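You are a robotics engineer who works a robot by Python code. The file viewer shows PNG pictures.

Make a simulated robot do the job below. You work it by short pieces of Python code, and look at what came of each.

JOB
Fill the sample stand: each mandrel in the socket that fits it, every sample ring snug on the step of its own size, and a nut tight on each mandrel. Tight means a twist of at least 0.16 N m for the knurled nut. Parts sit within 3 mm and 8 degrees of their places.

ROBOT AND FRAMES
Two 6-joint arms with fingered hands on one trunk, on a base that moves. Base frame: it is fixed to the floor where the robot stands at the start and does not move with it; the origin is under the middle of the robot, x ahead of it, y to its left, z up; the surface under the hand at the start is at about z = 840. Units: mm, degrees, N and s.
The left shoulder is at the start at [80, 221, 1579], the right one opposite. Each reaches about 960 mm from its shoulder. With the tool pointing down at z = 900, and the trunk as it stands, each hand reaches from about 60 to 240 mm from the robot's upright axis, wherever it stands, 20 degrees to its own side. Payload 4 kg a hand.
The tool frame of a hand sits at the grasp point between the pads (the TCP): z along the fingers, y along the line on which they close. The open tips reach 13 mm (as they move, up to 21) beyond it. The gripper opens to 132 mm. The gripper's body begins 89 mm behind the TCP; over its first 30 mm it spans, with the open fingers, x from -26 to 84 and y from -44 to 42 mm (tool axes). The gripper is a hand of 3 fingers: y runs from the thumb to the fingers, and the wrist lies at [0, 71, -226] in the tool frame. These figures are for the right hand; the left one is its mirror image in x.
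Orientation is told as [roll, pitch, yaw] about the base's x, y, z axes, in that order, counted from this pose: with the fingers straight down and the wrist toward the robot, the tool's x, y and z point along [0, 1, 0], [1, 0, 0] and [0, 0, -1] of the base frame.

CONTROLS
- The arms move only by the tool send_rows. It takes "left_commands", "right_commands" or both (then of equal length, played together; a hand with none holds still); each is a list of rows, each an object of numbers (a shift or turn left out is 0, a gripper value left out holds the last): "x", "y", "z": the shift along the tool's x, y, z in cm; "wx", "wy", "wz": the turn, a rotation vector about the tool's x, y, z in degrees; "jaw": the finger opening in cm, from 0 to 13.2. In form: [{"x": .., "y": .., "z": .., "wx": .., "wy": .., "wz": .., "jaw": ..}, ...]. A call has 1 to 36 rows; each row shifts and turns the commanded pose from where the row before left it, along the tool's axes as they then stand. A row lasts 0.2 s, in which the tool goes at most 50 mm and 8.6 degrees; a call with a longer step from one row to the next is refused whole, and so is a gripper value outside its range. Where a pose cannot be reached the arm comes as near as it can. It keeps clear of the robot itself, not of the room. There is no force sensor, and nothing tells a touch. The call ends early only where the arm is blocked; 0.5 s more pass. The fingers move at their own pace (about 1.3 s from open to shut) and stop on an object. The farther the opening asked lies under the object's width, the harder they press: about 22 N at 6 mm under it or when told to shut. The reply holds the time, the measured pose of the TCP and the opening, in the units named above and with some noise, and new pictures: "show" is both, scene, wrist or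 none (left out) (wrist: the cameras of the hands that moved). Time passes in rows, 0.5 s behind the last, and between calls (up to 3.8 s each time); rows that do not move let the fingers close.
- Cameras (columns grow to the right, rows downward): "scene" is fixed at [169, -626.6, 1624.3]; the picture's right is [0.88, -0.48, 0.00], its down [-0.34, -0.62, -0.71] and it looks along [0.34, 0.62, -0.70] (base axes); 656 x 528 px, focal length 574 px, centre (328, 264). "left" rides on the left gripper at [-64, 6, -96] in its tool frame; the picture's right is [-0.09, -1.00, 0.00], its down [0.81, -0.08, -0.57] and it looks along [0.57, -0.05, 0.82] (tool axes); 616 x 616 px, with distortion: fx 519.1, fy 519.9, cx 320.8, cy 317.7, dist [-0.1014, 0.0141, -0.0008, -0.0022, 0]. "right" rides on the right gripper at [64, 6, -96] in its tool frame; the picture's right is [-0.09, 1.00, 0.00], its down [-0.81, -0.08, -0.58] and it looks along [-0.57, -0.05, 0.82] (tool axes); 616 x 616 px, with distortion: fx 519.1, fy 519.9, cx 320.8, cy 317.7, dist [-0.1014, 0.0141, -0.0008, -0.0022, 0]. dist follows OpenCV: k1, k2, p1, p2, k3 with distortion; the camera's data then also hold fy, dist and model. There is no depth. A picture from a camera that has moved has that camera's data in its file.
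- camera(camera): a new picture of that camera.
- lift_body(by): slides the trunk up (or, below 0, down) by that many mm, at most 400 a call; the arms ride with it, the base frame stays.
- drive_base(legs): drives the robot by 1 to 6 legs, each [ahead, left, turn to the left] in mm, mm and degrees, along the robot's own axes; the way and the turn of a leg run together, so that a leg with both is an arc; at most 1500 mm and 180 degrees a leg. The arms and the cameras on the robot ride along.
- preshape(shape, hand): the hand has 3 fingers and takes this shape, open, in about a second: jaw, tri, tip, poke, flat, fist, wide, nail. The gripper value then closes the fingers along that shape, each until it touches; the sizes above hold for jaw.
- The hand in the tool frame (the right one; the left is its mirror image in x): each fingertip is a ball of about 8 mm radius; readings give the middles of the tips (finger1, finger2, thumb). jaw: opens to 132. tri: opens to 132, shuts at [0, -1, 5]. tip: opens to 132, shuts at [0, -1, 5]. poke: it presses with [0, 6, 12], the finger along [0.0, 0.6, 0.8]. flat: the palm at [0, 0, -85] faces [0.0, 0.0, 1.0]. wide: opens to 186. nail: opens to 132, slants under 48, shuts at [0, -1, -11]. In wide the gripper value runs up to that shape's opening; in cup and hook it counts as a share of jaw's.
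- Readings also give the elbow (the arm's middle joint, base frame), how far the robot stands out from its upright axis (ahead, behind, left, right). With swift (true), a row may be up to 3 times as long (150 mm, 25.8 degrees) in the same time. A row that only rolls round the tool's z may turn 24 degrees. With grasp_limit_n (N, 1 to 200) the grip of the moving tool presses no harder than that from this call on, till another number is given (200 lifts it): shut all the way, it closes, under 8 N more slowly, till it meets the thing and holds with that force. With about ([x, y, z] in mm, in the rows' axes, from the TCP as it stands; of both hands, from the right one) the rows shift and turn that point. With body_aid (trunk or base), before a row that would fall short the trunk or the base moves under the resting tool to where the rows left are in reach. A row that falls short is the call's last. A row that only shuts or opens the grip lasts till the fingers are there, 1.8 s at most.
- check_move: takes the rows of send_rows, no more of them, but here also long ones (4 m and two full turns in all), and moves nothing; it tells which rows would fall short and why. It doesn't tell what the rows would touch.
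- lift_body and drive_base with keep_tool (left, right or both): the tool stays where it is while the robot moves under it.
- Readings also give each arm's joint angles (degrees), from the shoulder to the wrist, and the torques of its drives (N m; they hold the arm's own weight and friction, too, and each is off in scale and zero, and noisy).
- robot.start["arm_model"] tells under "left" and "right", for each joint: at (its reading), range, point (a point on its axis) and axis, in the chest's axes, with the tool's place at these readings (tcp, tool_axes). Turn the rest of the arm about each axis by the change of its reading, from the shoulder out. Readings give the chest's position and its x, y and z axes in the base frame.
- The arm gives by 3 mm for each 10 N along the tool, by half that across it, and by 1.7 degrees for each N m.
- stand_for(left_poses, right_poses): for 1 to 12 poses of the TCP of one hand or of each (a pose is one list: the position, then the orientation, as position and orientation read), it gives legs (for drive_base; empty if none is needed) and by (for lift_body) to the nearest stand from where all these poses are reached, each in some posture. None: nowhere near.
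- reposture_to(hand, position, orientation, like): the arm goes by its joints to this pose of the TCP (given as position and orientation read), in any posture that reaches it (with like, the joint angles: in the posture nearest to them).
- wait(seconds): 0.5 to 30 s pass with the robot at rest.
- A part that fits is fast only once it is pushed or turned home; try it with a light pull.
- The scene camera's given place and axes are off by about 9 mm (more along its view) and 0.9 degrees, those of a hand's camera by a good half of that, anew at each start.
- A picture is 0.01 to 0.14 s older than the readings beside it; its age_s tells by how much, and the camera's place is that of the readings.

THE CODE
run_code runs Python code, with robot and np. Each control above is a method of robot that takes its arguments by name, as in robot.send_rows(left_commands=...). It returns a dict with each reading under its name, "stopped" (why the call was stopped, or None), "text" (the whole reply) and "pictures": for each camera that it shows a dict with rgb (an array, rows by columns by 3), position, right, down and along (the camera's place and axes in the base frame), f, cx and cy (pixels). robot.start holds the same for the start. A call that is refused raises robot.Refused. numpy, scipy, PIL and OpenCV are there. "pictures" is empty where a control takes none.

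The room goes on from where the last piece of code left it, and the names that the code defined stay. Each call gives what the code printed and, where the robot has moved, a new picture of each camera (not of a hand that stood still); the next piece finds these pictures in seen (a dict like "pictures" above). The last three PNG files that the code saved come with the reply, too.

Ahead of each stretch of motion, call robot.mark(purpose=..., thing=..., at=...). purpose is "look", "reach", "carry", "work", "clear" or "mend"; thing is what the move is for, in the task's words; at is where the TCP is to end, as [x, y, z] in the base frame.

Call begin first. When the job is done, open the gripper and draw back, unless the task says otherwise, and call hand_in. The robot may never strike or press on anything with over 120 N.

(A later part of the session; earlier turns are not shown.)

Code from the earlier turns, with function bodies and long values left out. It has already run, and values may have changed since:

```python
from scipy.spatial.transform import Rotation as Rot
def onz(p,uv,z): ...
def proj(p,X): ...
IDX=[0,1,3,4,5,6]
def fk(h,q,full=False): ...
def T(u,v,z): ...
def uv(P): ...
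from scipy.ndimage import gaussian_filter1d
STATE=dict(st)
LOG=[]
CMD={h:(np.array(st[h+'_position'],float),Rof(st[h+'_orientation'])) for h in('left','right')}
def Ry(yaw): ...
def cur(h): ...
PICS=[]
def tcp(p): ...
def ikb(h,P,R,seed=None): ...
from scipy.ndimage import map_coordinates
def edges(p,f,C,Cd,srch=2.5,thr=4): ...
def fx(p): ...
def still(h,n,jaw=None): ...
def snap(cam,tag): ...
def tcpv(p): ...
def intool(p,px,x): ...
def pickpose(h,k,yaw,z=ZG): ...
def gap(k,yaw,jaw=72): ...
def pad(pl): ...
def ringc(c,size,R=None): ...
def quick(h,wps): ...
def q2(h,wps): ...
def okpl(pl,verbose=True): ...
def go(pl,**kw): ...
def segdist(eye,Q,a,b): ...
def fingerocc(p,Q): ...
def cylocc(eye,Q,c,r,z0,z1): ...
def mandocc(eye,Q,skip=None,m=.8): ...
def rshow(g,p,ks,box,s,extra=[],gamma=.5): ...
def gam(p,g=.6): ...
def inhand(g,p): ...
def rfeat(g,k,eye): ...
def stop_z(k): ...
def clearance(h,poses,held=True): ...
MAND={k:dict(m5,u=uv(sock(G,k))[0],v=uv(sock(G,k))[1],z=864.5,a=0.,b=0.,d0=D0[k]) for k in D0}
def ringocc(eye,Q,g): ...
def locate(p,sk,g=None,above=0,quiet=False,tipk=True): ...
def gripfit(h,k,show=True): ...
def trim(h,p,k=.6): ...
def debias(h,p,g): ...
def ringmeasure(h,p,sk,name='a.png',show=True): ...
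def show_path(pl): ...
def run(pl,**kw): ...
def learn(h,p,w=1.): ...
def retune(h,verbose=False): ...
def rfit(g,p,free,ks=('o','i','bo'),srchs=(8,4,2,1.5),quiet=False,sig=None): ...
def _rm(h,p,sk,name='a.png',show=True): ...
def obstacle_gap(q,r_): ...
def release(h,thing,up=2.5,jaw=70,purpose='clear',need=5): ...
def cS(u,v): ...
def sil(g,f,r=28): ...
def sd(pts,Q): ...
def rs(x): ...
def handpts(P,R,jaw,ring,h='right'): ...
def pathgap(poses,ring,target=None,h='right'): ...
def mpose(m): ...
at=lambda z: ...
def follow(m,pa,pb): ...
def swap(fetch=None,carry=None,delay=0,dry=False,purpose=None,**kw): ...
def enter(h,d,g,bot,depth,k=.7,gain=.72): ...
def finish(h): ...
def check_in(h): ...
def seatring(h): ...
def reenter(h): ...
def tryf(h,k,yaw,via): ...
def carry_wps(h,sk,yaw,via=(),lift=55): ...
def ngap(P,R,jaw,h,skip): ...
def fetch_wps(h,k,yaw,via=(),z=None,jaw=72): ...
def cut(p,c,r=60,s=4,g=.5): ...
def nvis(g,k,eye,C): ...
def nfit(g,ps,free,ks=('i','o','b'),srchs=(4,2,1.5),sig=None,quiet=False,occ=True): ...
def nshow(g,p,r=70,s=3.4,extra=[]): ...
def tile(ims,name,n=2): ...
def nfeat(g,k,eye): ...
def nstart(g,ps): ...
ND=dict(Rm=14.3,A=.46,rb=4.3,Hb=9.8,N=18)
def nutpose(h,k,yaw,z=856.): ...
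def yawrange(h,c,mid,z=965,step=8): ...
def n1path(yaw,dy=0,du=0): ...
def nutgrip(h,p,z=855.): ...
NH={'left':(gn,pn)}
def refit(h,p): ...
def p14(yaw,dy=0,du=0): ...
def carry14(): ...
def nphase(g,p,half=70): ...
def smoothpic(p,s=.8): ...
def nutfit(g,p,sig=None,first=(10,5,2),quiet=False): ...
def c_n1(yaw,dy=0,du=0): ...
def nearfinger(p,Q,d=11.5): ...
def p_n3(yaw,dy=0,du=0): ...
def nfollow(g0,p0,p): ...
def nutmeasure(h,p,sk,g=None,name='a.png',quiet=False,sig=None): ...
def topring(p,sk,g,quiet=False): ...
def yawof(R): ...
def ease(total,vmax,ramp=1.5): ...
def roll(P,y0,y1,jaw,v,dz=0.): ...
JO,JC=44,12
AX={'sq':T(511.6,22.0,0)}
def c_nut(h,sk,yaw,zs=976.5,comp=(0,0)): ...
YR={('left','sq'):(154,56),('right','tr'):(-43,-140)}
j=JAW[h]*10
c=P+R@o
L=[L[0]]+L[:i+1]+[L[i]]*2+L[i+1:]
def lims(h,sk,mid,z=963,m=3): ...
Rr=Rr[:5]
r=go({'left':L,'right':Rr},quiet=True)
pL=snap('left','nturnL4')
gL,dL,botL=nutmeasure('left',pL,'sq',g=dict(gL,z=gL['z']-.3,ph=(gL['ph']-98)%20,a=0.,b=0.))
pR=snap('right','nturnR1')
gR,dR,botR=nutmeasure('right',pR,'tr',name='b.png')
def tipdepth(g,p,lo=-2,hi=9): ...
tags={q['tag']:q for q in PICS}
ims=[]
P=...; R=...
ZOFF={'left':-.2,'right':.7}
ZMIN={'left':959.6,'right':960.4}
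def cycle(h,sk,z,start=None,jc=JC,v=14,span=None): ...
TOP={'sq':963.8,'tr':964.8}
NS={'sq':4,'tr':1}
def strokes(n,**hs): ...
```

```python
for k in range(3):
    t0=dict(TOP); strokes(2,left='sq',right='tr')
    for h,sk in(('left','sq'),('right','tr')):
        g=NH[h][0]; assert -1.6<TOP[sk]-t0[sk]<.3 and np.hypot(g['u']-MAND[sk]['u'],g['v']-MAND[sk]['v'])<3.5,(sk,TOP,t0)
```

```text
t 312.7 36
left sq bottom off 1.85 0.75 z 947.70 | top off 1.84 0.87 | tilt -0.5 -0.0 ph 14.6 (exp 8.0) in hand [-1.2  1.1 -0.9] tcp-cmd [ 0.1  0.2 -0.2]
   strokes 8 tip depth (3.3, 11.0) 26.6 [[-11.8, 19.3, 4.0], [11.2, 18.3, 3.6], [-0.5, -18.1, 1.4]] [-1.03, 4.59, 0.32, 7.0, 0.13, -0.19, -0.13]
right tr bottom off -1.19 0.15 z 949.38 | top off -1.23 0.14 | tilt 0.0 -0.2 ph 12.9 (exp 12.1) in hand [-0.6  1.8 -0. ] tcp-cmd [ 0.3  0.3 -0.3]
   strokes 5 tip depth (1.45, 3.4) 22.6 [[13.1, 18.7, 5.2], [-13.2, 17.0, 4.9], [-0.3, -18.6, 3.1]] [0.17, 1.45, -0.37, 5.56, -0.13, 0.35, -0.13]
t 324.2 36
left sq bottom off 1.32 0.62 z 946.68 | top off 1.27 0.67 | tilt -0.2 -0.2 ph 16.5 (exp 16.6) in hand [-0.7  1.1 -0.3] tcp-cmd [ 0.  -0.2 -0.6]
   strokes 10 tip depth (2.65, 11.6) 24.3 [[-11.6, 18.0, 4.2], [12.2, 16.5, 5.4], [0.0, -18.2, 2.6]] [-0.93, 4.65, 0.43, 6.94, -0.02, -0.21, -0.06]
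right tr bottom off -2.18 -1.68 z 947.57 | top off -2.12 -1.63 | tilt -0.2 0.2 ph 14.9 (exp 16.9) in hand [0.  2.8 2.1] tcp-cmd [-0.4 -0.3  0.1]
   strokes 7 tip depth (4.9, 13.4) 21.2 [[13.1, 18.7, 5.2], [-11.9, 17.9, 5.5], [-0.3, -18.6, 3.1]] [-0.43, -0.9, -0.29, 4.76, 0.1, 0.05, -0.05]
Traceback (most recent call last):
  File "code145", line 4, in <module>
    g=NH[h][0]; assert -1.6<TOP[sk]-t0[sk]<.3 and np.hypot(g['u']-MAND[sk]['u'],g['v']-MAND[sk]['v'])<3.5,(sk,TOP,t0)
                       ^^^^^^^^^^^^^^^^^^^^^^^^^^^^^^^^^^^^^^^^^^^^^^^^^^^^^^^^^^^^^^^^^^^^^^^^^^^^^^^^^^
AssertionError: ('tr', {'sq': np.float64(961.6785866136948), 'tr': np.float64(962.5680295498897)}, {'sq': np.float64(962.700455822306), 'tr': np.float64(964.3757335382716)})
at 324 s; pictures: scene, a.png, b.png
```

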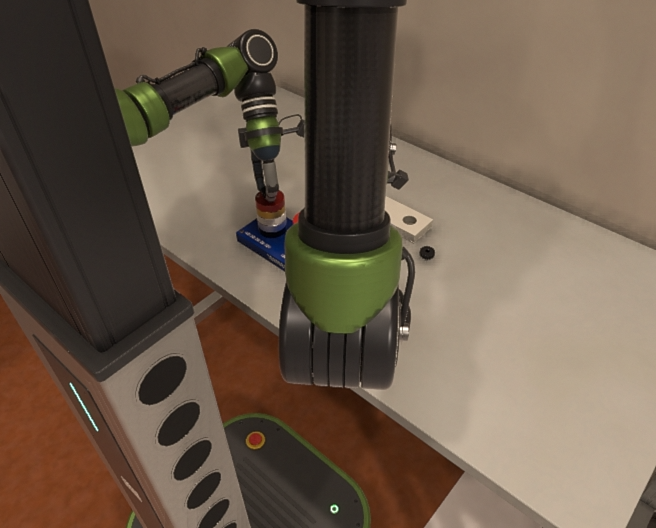

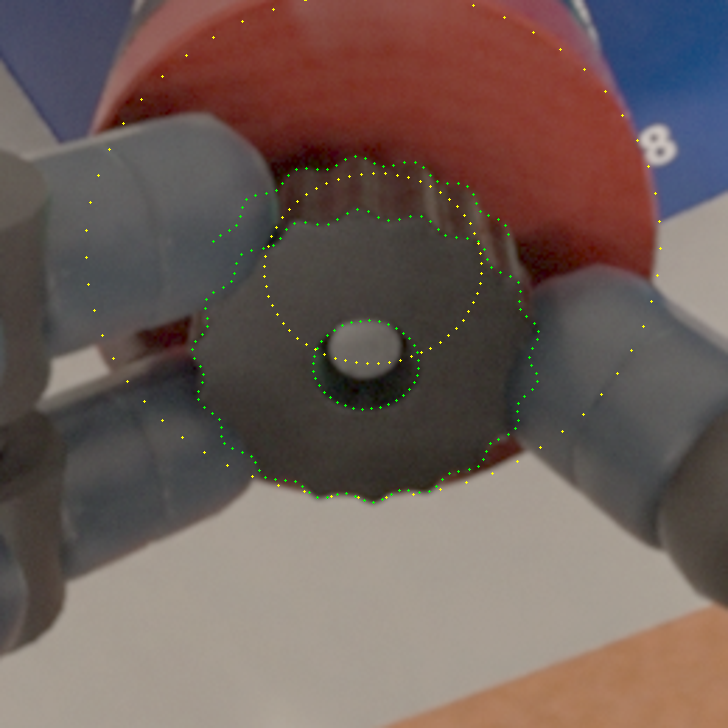

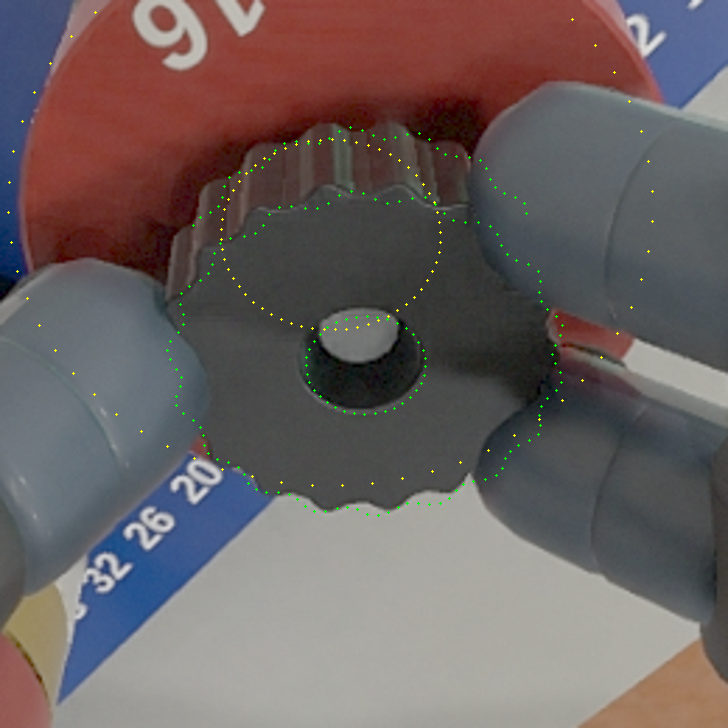

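```python
def nscore(g,p):
    f=fx(p); eye=f['position']; pg=gam(p,.5); s=0
    for k in('i','o','b'):
        C,Cd=nfeat(g,k,eye); i,w,n=edges(pg,f,C,Cd,srch=1.5,thr=1.5)
        if len(i)<2: continue
        keep=nvis(g,k,eye,C[i])&~(fingerocc(p,C[i])|nearfinger(p,C[i])); r=((proj(f,C[i]).reshape(-1,2)-w)*n).sum(1)[keep]; s+=np.exp(-(r/.6)**2).sum()
    return s
def nutfit(g,p,sig=None,first=None,quiet=False):
    sig=sig or dict(u=2,v=2,z=1.2,a=.8,b=.8,ph=2); c=[]
    for du in(-2.4,-1.2,0,1.2,2.4):
        for dv in(-2.4,-1.2,0,1.2,2.4):
            q=dict(g,u=g['u']+du,v=g['v']+dv)
            try:
                q=nfit(q,[p],['u','v'],('i','o'),(4,2),quiet=True); q['ph'],amp=nphase(q,p)
                q=nfit(q,[p],['u','v','ph'],srchs=(2,),quiet=True); c.append((nscore(q,p),q))
            except Exception as e: pass
    q=max(c,key=lambda a:a[0])[1]
    for it in range(2):
        q['ph'],amp=nphase(q,p); q=nfit(q,[p],['u','v','z','ph','a','b'],srchs=(2.5,1.5),sig=sig,quiet=(it==0 or quiet))
    q['score']=nscore(q,p); return q
tags={q['tag']:q for q in PICS}; ims=[]
for t,z in(('nt_tr3',964.2),('nt_tr5',963.5),('nt_tr7',962.9),('nt_sq10',961.6)):
    q=tags[t]; P,R=tcpv(q); w=uv(P+R@[0,1.5,0]); g=nutfit(dict(ND,u=w[0],v=w[1],z=z,a=0.,b=0.,ph=0.),q)
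    print(t,round(g['score']),tipdepth(g,q),inhand(g,q)[0]); ims.append(nshow(g,q,90,2.6)); NH[q['cam']]=(g,q)
tile(ims,'a.png')
```

```text
{'u': 512.88, 'v': -181.28, 'z': 964.36, 'ph': 8.11, 'a': 0.57, 'b': -0.14, 'cost': 0.43} [('i', 36, 0.48), ('o', 55, 0.31), ('b', 25, 0.21)]
nt_tr3 73 (5.35, 19.4) [1.14 2.46 0.36]
{'u': 513.81, 'v': -181.08, 'z': 963.64, 'ph': 12.7, 'a': 0.9, 'b': -0.07, 'cost': 0.43} [('i', 34, 0.39), ('o', 55, 0.3), ('b', 26, 0.22)]
nt_tr5 73 (4.65, 21.4) [2.12 2.25 0.69]
{'u': 512.2, 'v': -180.95, 'z': 962.95, 'ph': 0.96, 'a': 0.23, 'b': -0.43, 'cost': 0.44} [('i', 33, 0.42), ('o', 51, 0.4), ('b', 26, 0.26)]
nt_tr7 69 (4.0, 23.7) [0.92 2.37 1.75]
{'u': 512.5, 'v': 22.09, 'z': 961.65, 'ph': 16.5, 'a': -0.15, 'b': -0.18, 'cost': 0.48} [('i', 29, 0.4), ('o', 44, 0.36), ('b', 23, 0.34)]
nt_sq10 57 (2.65, 11.6) [-0.72  1.07 -0.25]
at 324 s; pictures: a.png
```

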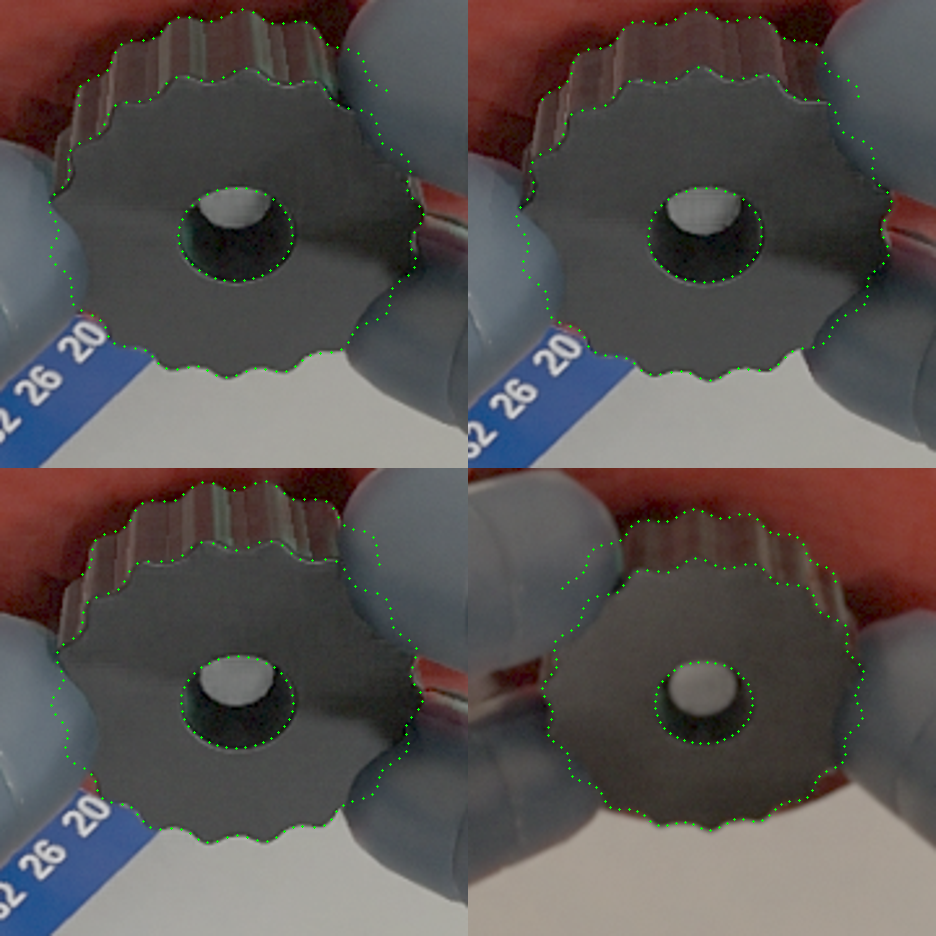

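```python
TOP['tr']=962.95; TOP['sq']=961.65; ZOFF={'left':0.,'right':-.1}; ZMIN={'left':959.8,'right':959.9}
for k in range(2):
    t0=dict(TOP); strokes(2,left='sq',right='tr')
    for h,sk in(('left','sq'),('right','tr')):
        g=NH[h][0]; assert -1.6<TOP[sk]-t0[sk]<.3 and np.hypot(g['u']-MAND[sk]['u'],g['v']-MAND[sk]['v'])<3.5,(sk,TOP,t0)
```

```text
t 335.8 36
left sq bottom off 0.83 0.44 z 946.42 | top off 0.81 0.53 | tilt -0.3 -0.1 ph 5.2 (exp 18.5) in hand [-0.8  1.1 -1. ] tcp-cmd [-0.5 -0.3 -0.7]
   strokes 12 tip depth (2.15, 11.9) 26.4 [[-11.6, 18.0, 4.2], [11.8, 17.8, 4.5], [-0.1, -19.2, 2.7]] [-1.09, 2.83, 0.38, 6.99, 0.0, -0.35, -0.01]
right tr bottom off -0.69 -3.13 z 947.48 | top off -0.73 -3.30 | tilt 0.7 -0.2 ph 7.9 (exp 5.0) in hand [ 1.7  2.6 -0.7] tcp-cmd [-0.4 -1.  -0.6]
   strokes 9 tip depth (3.4, 28.5) 24.2 [[12.0, 19.8, 5.1], [-12.0, 16.6, 4.3], [-0.3, -18.6, 3.1]] [-0.47, 1.94, -0.6, 6.38, -0.04, 0.43, -0.06]
t 347.7 36
left sq bottom off 0.69 -0.31 z 945.79 | top off 0.71 -0.23 | tilt -0.3 0.1 ph 8.2 (exp 7.2) in hand [-0.6  0.8  1. ] tcp-cmd [-0.3 -1.   0.8]
   strokes 14 tip depth (1.55, 11.2) 23.5 [[-11.7, 18.4, 4.8], [11.8, 17.8, 4.5], [0.4, -19.1, 3.0]] [-0.93, 3.63, 0.42, 6.86, 0.39, -0.09, -0.08]
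right tr bottom off -0.75 -1.66 z 946.81 | top off -0.92 -1.71 | tilt 0.2 -0.6 ph 13.7 (exp 11.9) in hand [ 0.8  2.5 -0.2] tcp-cmd [ 0.  -0.1 -0.3]
   strokes 11 tip depth (2.7, 25.1) 22.2 [[11.9, 17.5, 4.5], [-11.5, 17.9, 5.2], [-0.3, -18.6, 3.1]] [0.54, 0.62, -0.58, 5.6, 0.04, 0.36, -0.17]
at 348 s; pictures: scene, right, a.png, b.png
```

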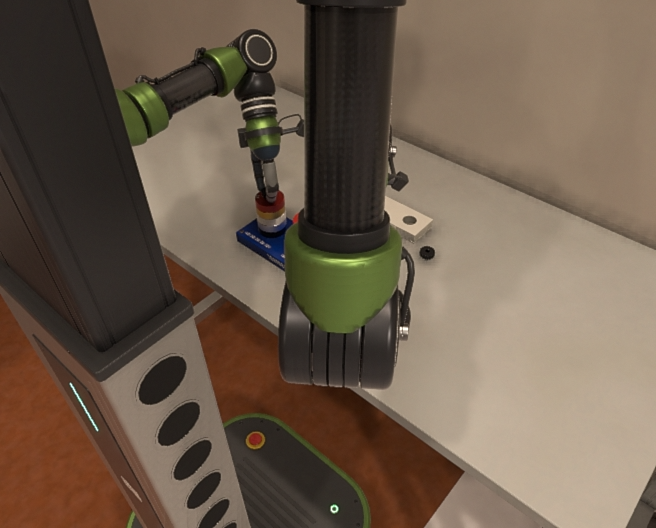

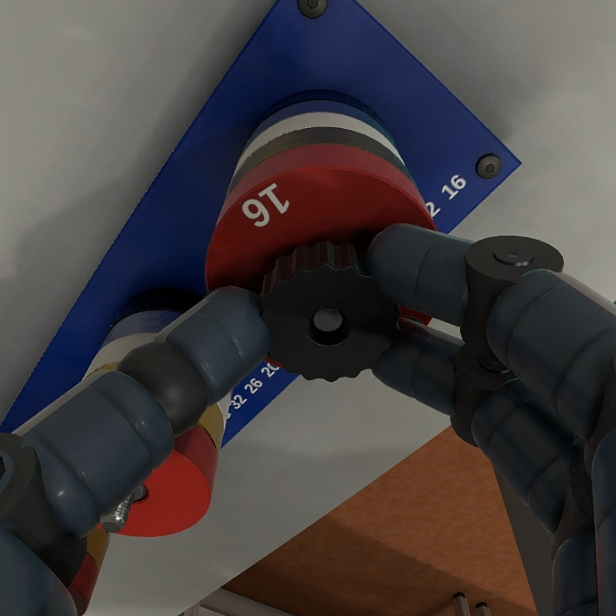

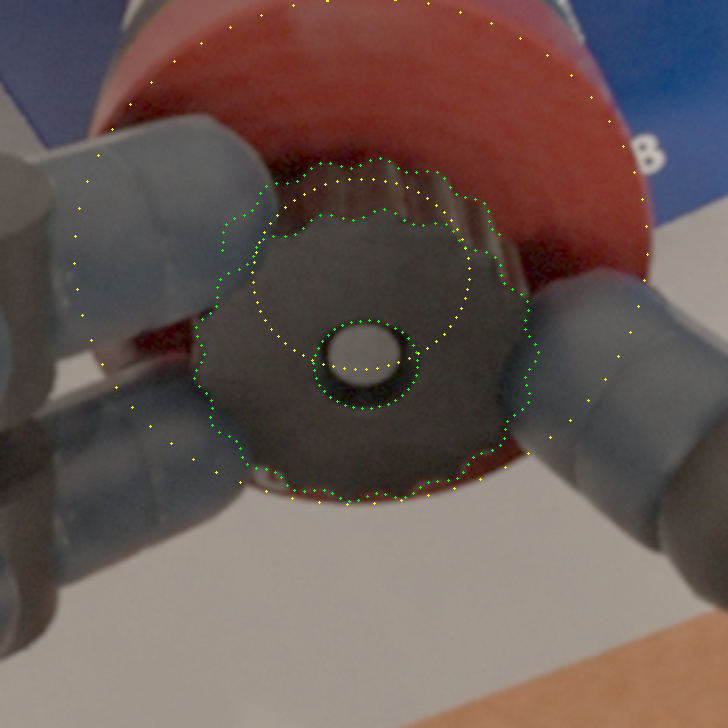

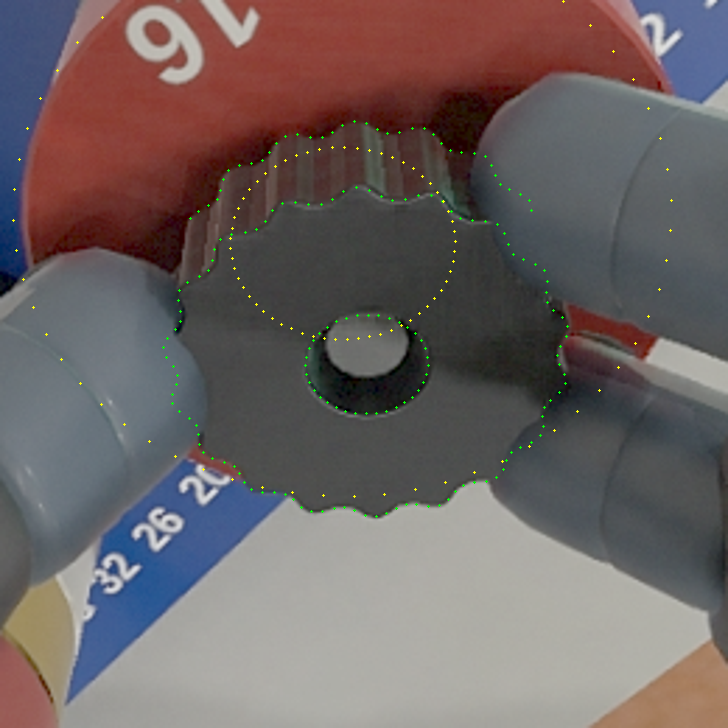

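```python
AX['tr']=T(513.5,-177.0,0); AX['sq']=T(511.4,21.3,0)
strokes(2,left='sq',right='tr')
```

```text
t 359.7 36
left sq bottom off -0.54 1.36 z 945.67 | top off -0.57 1.37 | tilt -0.0 -0.1 ph 16.8 (exp 10.2) in hand [-3.3  0.7  0.1] tcp-cmd [-3.9  2.6  0.5]
   strokes 16 tip depth (-1.55, 1.0) 17.9 [[-12.3, 23.9, 5.7], [11.4, -1.4, -1.2], [-0.6, -13.4, 1.5]] [-2.25, 7.81, 0.36, 8.18, 1.41, 1.6, -1.15]
right tr bottom off -2.67 -0.42 z 945.98 | top off -2.95 -0.30 | tilt -0.5 -1.1 ph 6.1 (exp 17.7) in hand [-1.1  2.7  0.9] tcp-cmd [-0.4 -1.2  0.6]
   strokes 13 tip depth (2.05, 31.8) 20.6 [[11.2, 14.1, 4.3], [-12.0, 17.1, 5.8], [0.1, -16.1, 2.5]] [0.86, 1.49, -0.83, 6.02, 0.25, 0.39, -0.09]
at 360 s; pictures: scene, left, a.png, b.png
```

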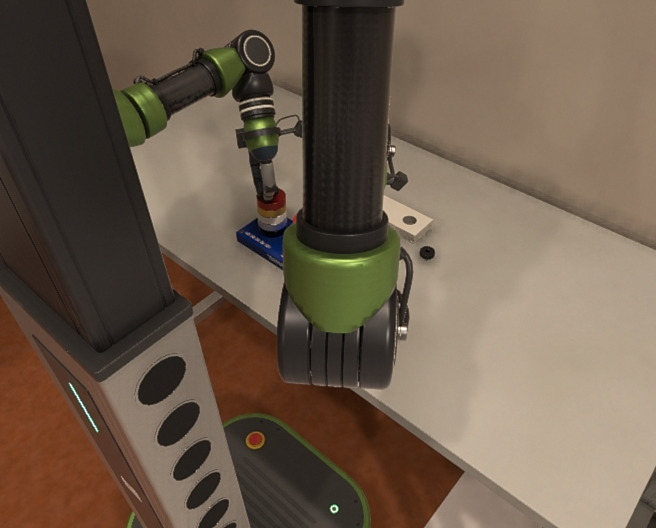

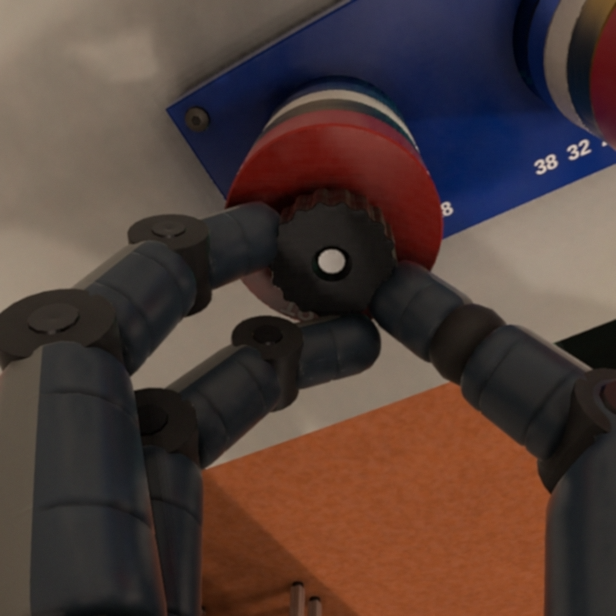

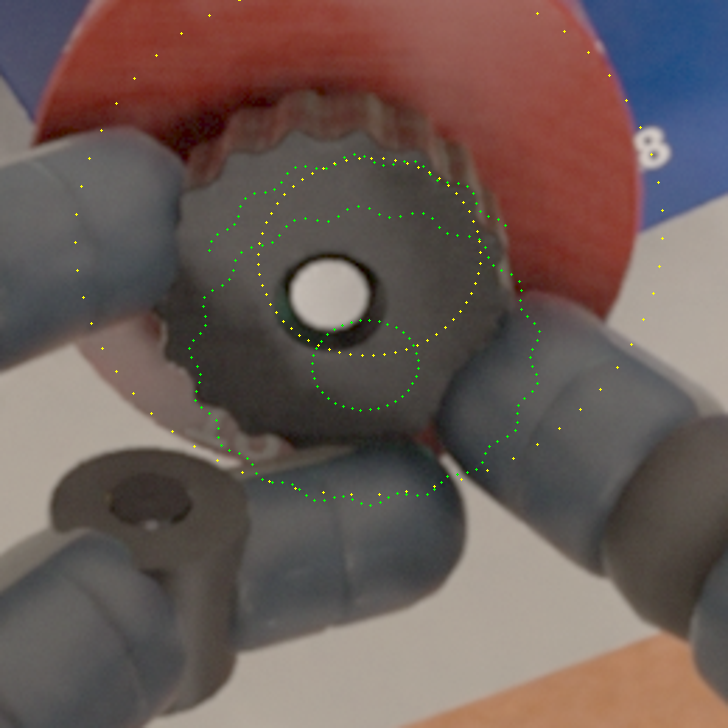

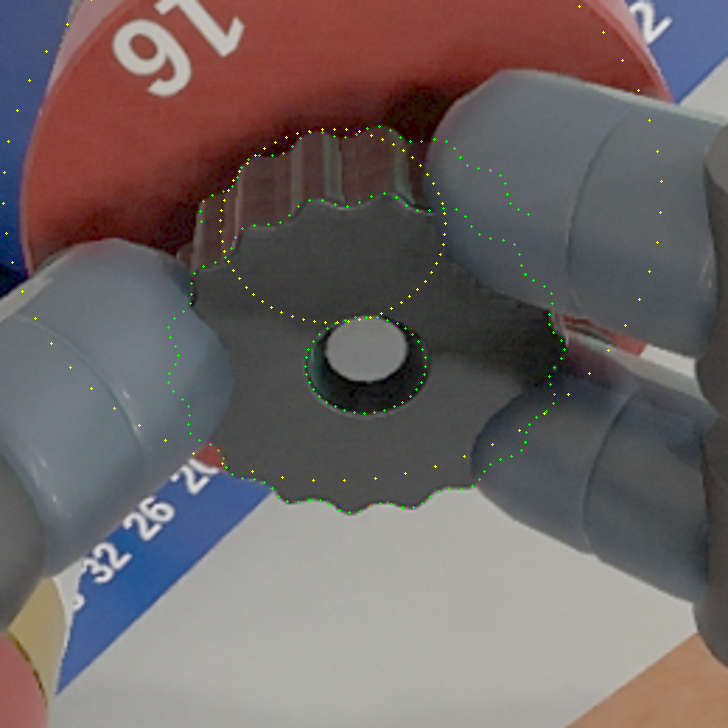

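```python
pL=NH['left'][1]; f=fx(pL)
w=uv(onz(f,np.array([[332.,261.]]),960.5)); g=nutfit(dict(ND,u=w[0],v=w[1],z=960.5,a=1.,b=1.,ph=0.),pL,sig=dict(u=2,v=2,z=1.5,a=3,b=3,ph=2))
print(g['u']-MAND['sq']['u'],g['v']-MAND['sq']['v'],tipdepth(g,pL),inhand(g,pL)); nshow(g,pL,100,3.5).save('a.png'); gLt=g
def wrench(h,q,dtau,pt):
    s=STATE; C=np.array(s['chest position']); A=np.array(s['chest axes']).T
    p,r,pts,axs=fk(h,np.array(q,float),True); x=A.T@(pt-C)
    J=np.array([np.r_[np.cross(a,(x-c)/1000),a] for a,c in zip(axs,pts)]).T
    Ji=np.linalg.inv(J.T); w=Ji@np.array(dtau)[IDX]; return uv(A@w[:3]),uv(A@w[3:]),np.linalg.norm(Ji[5]*[.4,.6,.4,.15,.15,.05])
base=np.mean([tags[t]['state']['left_joint torques'] for t in('nturnL3','nturnL4','nt_sq6','nt_sq8','nt_sq10')],0)
print(base); print(wrench('left',STATE['left_joint angles'],np.array(STATE['left_joint torques'])-base,mpose(g)[0]))
print('hand yaw',yawof(tcpv(pL)[1]),yawof(CMD['left'][1]))
```

```text
{'u': 517.48, 'v': 22.68, 'z': 960.73, 'ph': 4.41, 'a': -0.65, 'b': 1.96, 'cost': 0.45} [('i', 28, 0.38), ('o', 55, 0.32), ('b', 29, 0.36)]
6.245941976815004 1.284934040596589 (0.8, 19.5) (array([-9.12,  4.25,  0.02]), array([-0.02,  0.03, -1.  ]))
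[-0.83  4.39  0.37  7.3   0.09 -0.34 -0.05]
(array([ 6.02, -7.66, -3.55]), array([ 0.16, -0.49,  0.  ]), np.float64(0.14986866279010147))
hand yaw 57.91406495226221 57.00000000000001
at 360 s; pictures: a.png
```

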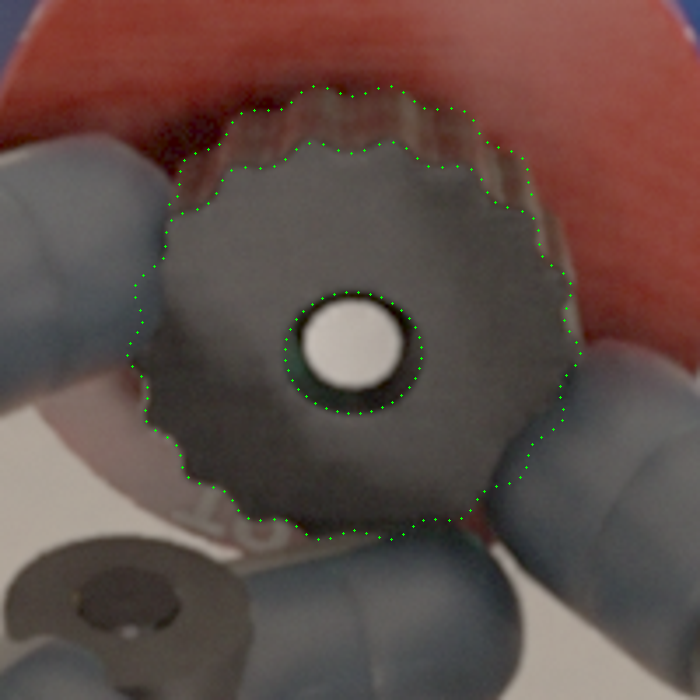

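```python
ZOFF['right']=-.8; ZMIN['right']=959.4; AX['tr']=T(513.5,-177.7,0)
Rr=cycle('right','tr',max(ZMIN['right'],TOP['tr']-.15+ZOFF['right']))
P,R=CMD['left']
r=go({'left':[(P,R,JO)],'right':Rr[:1]},quiet=True); print(r['left_gripper_width'],r['left_fingertips'],r['left_joint torques'])
assert r['left_gripper_width']>39
pL=snap('left','nopenL'); P1,R1=tcp(pL); g=dict(gLt,u=MAND['sq']['u']+.5,v=MAND['sq']['v'],z=959.8,a=0.,b=0.)
gL,dL,botL=nutmeasure('left',pL,'sq',g=g,quiet=True,sig=dict(u=2,v=2,z=1.2,a=.8,b=.8,ph=2)); print(tipdepth(gL,pL),'hand yaw',yawof(tcpv(pL)[1])); NH['left']=(gL,pL)
```

```text
43.7 [[-12.1, 29.0, 5.9], [11.7, 29.4, 5.4], [0.9, -29.4, 3.6]] [-0.72, 2.79, 0.38, 6.2, 0.14, -0.35, 0.03]
left sq bottom off 0.18 -0.40 z 945.07 | top off 0.12 -0.33 | tilt -0.3 -0.2 ph 5.0 (exp 4.4) in hand [ 0.6 -0.3  1.4] tcp-cmd [ 0.6 -0.3  1.2]
(1.1, 12.9) hand yaw 57.382424411526955
at 362 s; pictures: scene, right, left, a.png
```

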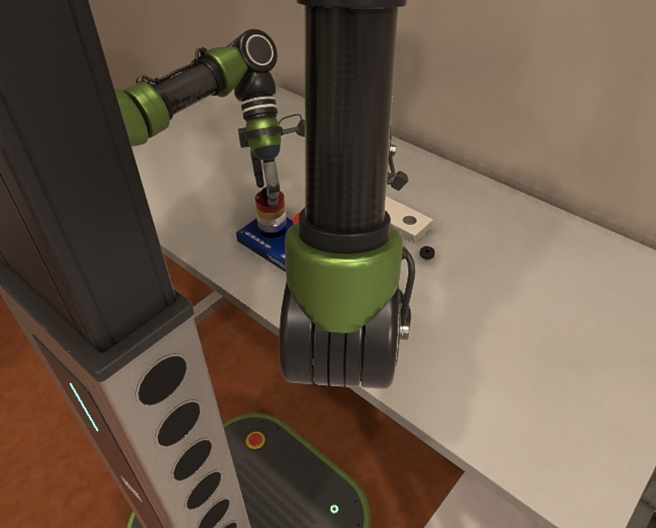

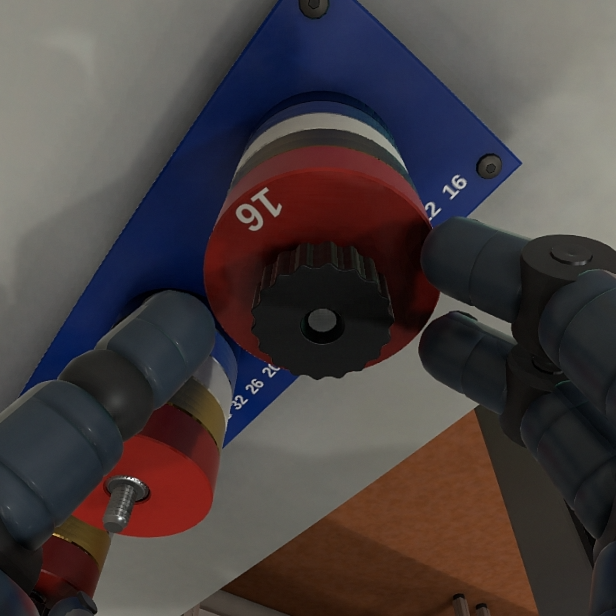

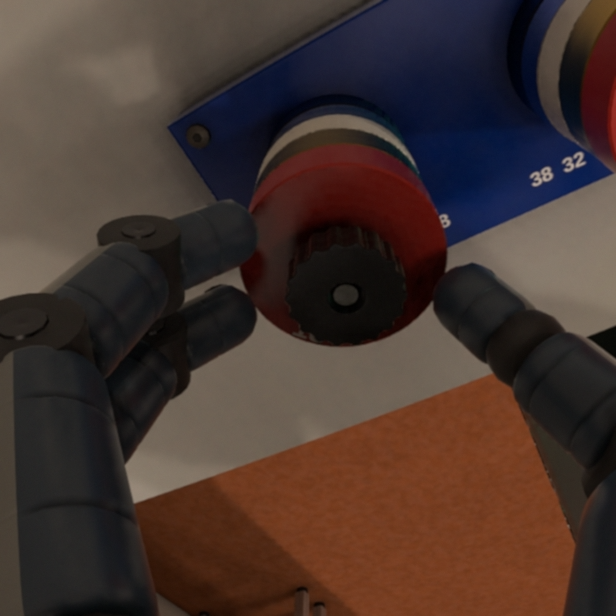

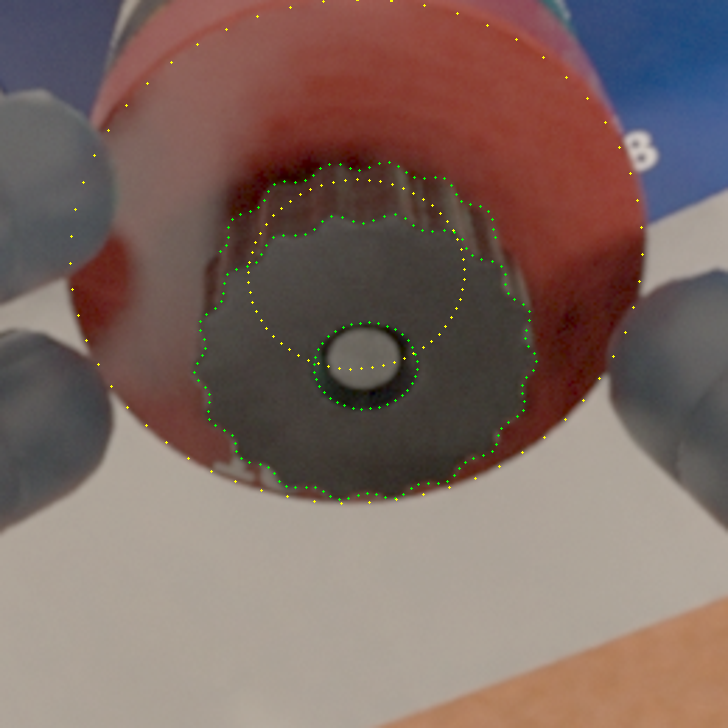

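```python
def snug(h,sk,y0,span,z,o=(1.5,1.2),n0=7):
    """turn back with open fingers, close, twist about the nut's own axis"""
    P,R,_=cur(h); y=yawof(R); c=T(MAND[sk]['u'],MAND[sk]['v'],z)+AXE[h]; at=lambda yy:(c-Ry(yy)@np.array([o[0],o[1],0]),Ry(yy))
    A=ease(y0-y,8.4); L=[(P+(at(y0)[0]-P)*a/A[-1],Ry(y+a),JO) for a in A]; L+=[L[-1]]*(n0-len(L))
    return L+[at(y0)+(JC,)]+[at(y0+a)+(JC,) for a in ease(-span,5,1)]
AXE={'left':T(0,.2,0),'right':T(.2,.5,0)}
L=snug('left','sq',95,22,959.0); Rr=Rr[1:]; print([q[2] for q in L],[q[2] for q in Rr])
robot.mark(purpose='work',thing='knurled nut',at=L[-1][0].tolist())
r=go({'left':L,'right':Rr},quiet=True)
def look(h,sk,tag,g,name,**kw):
    p=snap(h,tag); g,d,bot=nutmeasure(h,p,sk,g=g,name=name,quiet=True,sig=dict(u=2,v=2,z=1.2,a=1.2,b=1.2,ph=2)); NH[h]=(g,p); TOP[sk]=g['z']; s=STATE
    print('   score %d tip depth'%g['score'],tipdepth(g,p),'hand yaw %.2f cmd %.2f'%(yawof(tcpv(p)[1]),yawof(CMD[h][1])),s[h+'_gripper_width'],s[h+'_fingertips'],s[h+'_joint torques']); return g
gL=look('left','sq','nsnugL',dict(gL,u=MAND['sq']['u'],v=MAND['sq']['v']),'a.png')
g=NH['right'][0]; NS['tr']+=1; gR=look('right','tr','nt_tr14',dict(g,u=MAND['tr']['u']-1,v=MAND['tr']['v']-1,z=g['z']-.33,ph=(g['ph']-98)%20,a=0.,b=0.),'b.png')
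```

```text
[44, 44, 44, 44, 44, 44, 44, 12, 12, 12, 12, 12, 12, 12] [44, 44, 44, 44, 44, 44, 44, 12, 12, 12, 12, 12, 12, 12, 12, 12, 12]
left sq bottom off 0.44 -0.26 z 945.31 | top off 0.18 -0.36 | tilt 0.4 -1.0 ph 2.1 (exp 5.0) in hand [ 3.7  1.  -0.5] tcp-cmd [ 2.3 -1.   0.8]
   score 54 tip depth (1.1, 10.9) hand yaw 73.70 cmd 73.00 20.8 [[-12.4, 14.6, 4.0], [12.1, 19.4, 4.9], [-0.5, -18.0, 4.6]] [-0.87, 0.95, 0.41, 6.09, 0.0, -1.11, 0.04]
right tr bottom off -0.35 -0.71 z 945.54 | top off -0.51 -0.74 | tilt 0.1 -0.6 ph 9.4 (exp 8.1) in hand [ 0.   1.6 -0.6] tcp-cmd [ 0.5 -0.9 -0.1]
   score 72 tip depth (1.7, 27.3) hand yaw -134.09 cmd -134.00 25.5 [[12.0, 16.6, 5.2], [-12.1, 17.9, 4.6], [-0.1, -20.8, 3.3]] [-0.23, 1.84, -0.59, 7.41, 0.04, 0.61, -0.03]
at 368 s; pictures: scene, right, left, a.png, b.png
```

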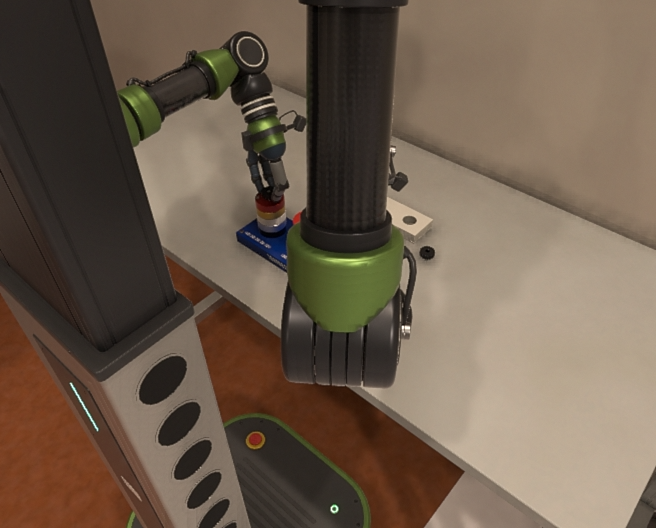

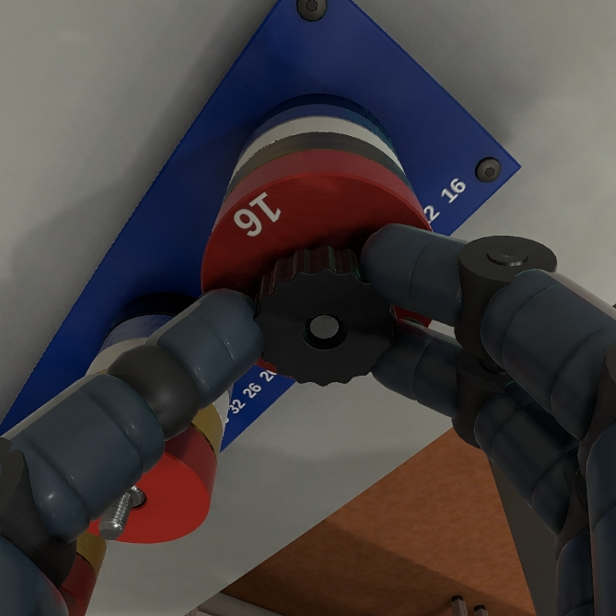

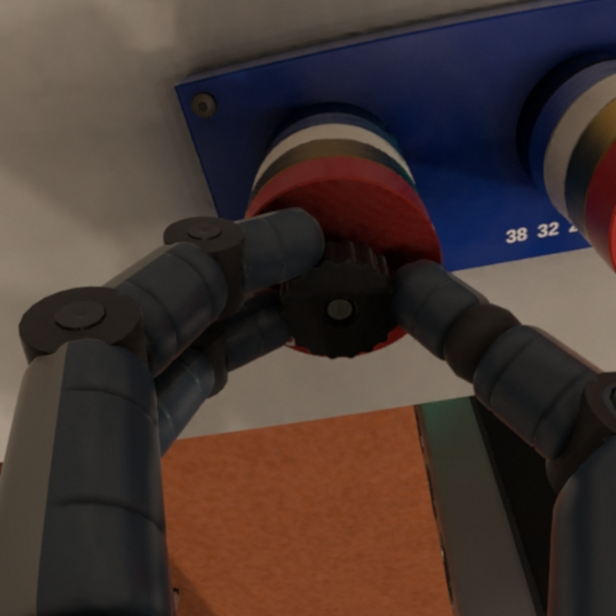

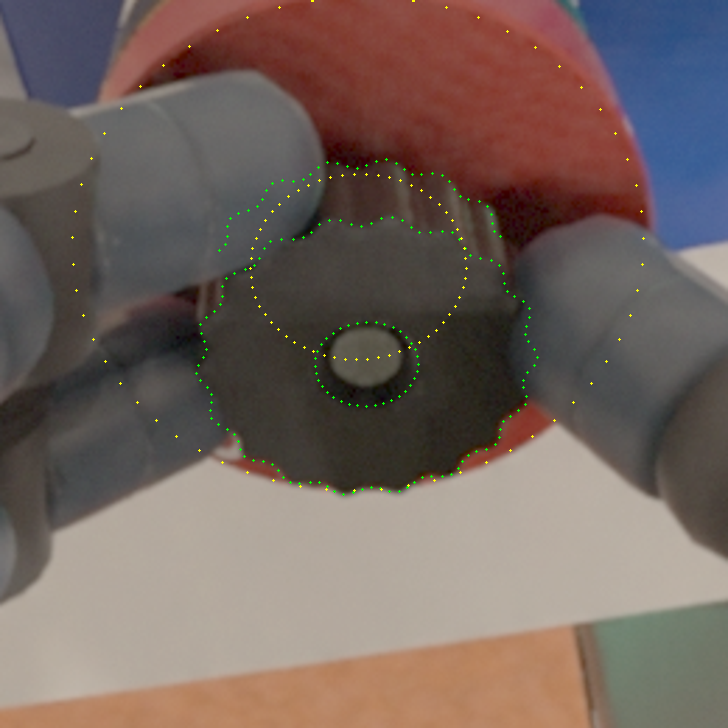

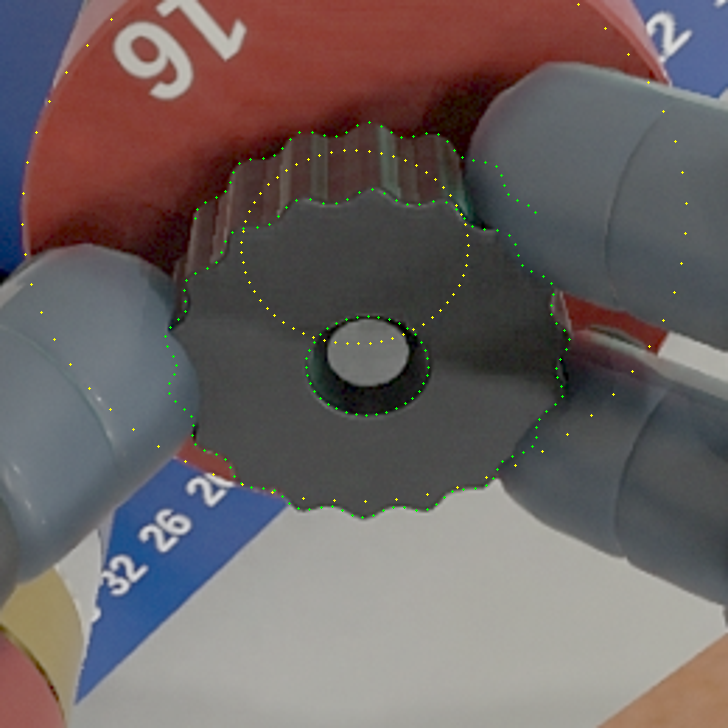

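```python
def twist(h,deg,o=None,v=5):
    P,R,j=cur(h); o=np.array(o if o is not None else inhand(*NH[h])[0]); c=P+R@o; out=[]
    for a in ease(-deg,v,1):
        D=Rot.from_rotvec([0,0,a],degrees=True).as_matrix(); out.append((c+D@(P-c),D@R,j))
    return out
Rr=cycle('right','tr',max(ZMIN['right'],TOP['tr']-.15+ZOFF['right'])); L=still('left',1)+twist('left',10,(1.5,1.2,0))
robot.mark(purpose='work',thing='knurled nut',at=L[-1][0].tolist())
r=go({'left':L,'right':Rr},quiet=True)
gL=look('left','sq','nsnugL2',dict(gL),'a.png')
g=NH['right'][0]; NS['tr']+=1; gR=look('right','tr','nt_tr15',dict(g,u=MAND['tr']['u']-1,v=MAND['tr']['v']-1,z=g['z']-.33,ph=(g['ph']-98)%20,a=0.,b=0.),'b.png')
```

```text
left sq bottom off 0.20 0.34 z 945.06 | top off -0.09 0.27 | tilt 0.3 -1.1 ph 2.8 (exp 2.1) in hand [ 3.5  1.3 -0.6] tcp-cmd [ 1.7 -0.9  0.4]
   score 54 tip depth (1.1, 10.9) hand yaw 63.32 cmd 63.00 20.9 [[-12.0, 15.1, 4.4], [12.1, 19.4, 4.9], [0.3, -17.7, 3.1]] [-0.52, 1.01, 0.45, 5.62, -0.34, -0.82, 0.15]
right tr bottom off -0.78 -1.15 z 945.40 | top off -1.00 -1.20 | tilt 0.2 -0.8 ph 15.9 (exp 11.4) in hand [1.2 2.9 0.2] tcp-cmd [0.  0.5 1. ]
   score 68 tip depth (1.4, 26.5) hand yaw -133.73 cmd -134.00 21.3 [[12.3, 18.7, 5.1], [-11.8, 17.9, 4.6], [-0.2, -18.3, 4.4]] [-0.03, 0.54, -0.25, 4.55, 0.04, -0.09, 0.22]
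at 374 s; pictures: scene, right, left, a.png, b.png
```

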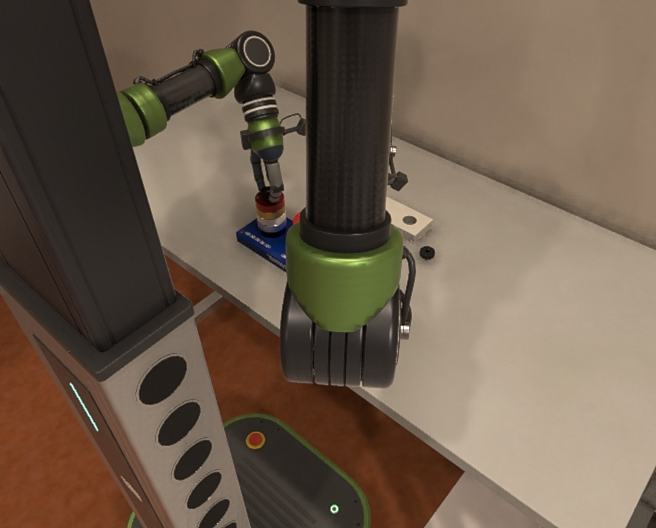

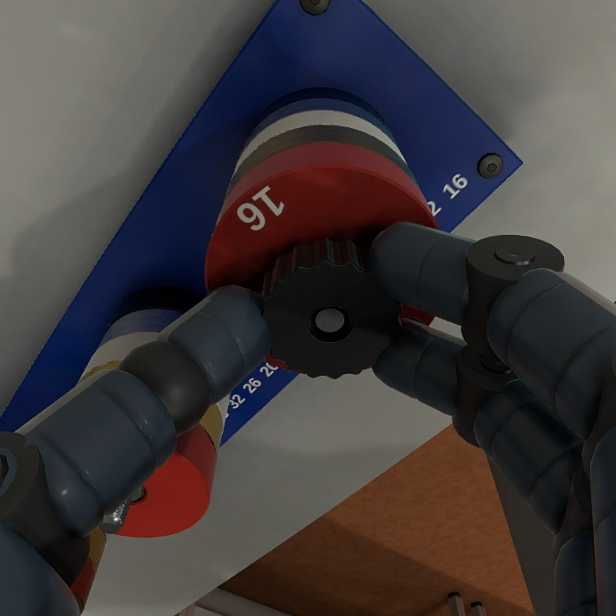

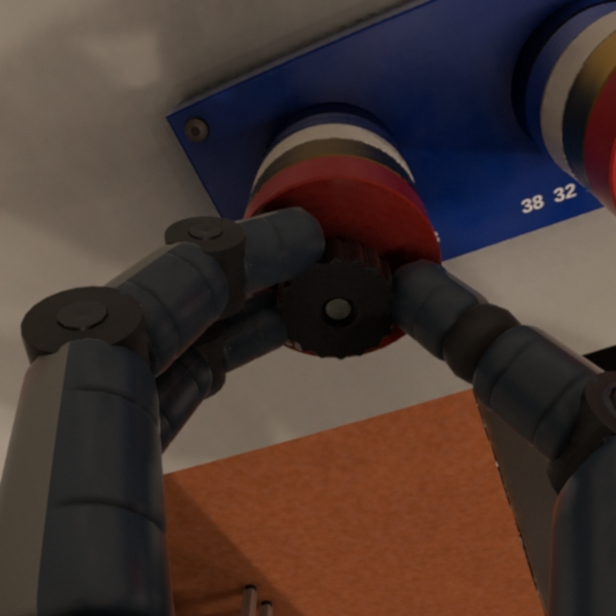

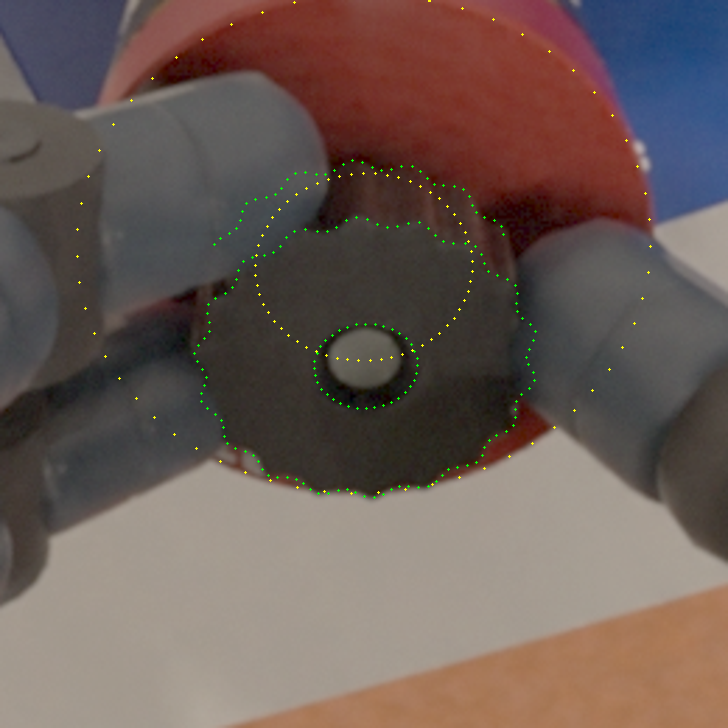

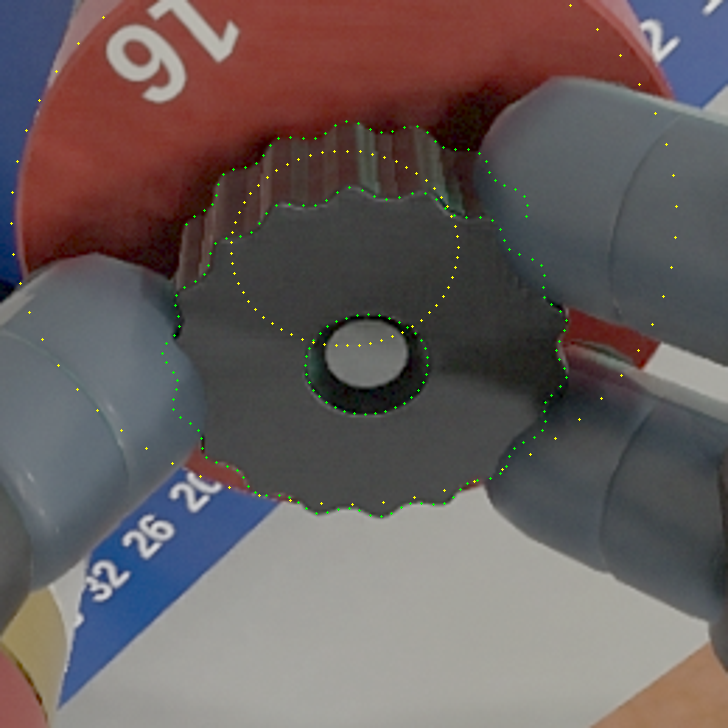

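```python
r=robot.camera(camera='left'); print([k for k in r if k!='pictures']); print(r['text'][:1500])
for t in('nturnL3','nturnL4','nt_sq6','nt_sq8','nt_sq10'): print(t,tags[t]['state']['left_joint torques'])
for s in LOG[-8:]: print(s['t'],s['left_joint torques'],s['left_joint angles'],s['right_joint torques'])
```

```text
['stopped', 'text', 'taken']
taken
nturnL3 [-0.92, 3.57, 0.31, 7.34, -0.08, -0.39, -0.04]
nturnL4 [-1.09, 4.86, 0.32, 8.0, 0.3, -0.4, -0.04]
nt_sq6 [-0.19, 4.27, 0.47, 7.2, 0.12, -0.49, 0.04]
nt_sq8 [-1.03, 4.59, 0.32, 7.0, 0.13, -0.19, -0.13]
nt_sq10 [-0.93, 4.65, 0.43, 6.94, -0.02, -0.21, -0.06]
312.7 [-1.03, 4.59, 0.32, 7.0, 0.13, -0.19, -0.13] [-1.2, -18.4, 0.0, 110.8, 35.8, -111.8, 65.7] [0.17, 1.45, -0.37, 5.56, -0.13, 0.35, -0.13]
324.2 [-0.93, 4.65, 0.43, 6.94, -0.02, -0.21, -0.06] [-1.5, -18.3, 0.0, 110.7, 35.8, -111.7, 66.2] [-0.43, -0.9, -0.29, 4.76, 0.1, 0.05, -0.05]
335.8 [-1.09, 2.83, 0.38, 6.99, 0.0, -0.35, -0.01] [-1.5, -18.4, 0.0, 110.7, 35.7, -111.6, 65.9] [-0.47, 1.94, -0.6, 6.38, -0.04, 0.43, -0.06]
347.7 [-0.93, 3.63, 0.42, 6.86, 0.39, -0.09, -0.08] [-1.3, -18.5, 0.0, 110.8, 36.1, -111.5, 66.0] [0.54, 0.62, -0.58, 5.6, 0.04, 0.36, -0.17]
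359.7 [-2.25, 7.81, 0.36, 8.18, 1.41, 1.6, -1.15] [-1.0, -18.7, 0.0, 110.8, 35.9, -111.6, 66.4] [0.86, 1.49, -0.83, 6.02, 0.25, 0.39, -0.09]
362.4 [-0.72, 2.79, 0.38, 6.2, 0.14, -0.35, 0.03] [-1.2, -18.3, 0.0, 110.7, 36.0, -111.6, 66.0] [-0.25, 1.82, -0.52, 4.65, 0.02, 0.55, -0.03]
368.0 [-0.87, 0.95, 0.41, 6.09, 0.0, -1.11, 0.04] [0.3, -20.6, 0.0, 112.1, 39.0, -102.1, 77.8] [-0.23, 1.84, -0.59, 7.41, 0.04, 0.61, -0.03]
374.0 [-0.52, 1.01, 0.45, 5.62, -0.34, -0.82, 0.15] [-1.0, -19.1, 0.0, 110.9, 37.3, -107.7, 70.5] [-0.03, 0.54, -0.25, 4.55, 0.04, -0.09, 0.22]
at 374 s; pictures: none, as the robot has not moved
```

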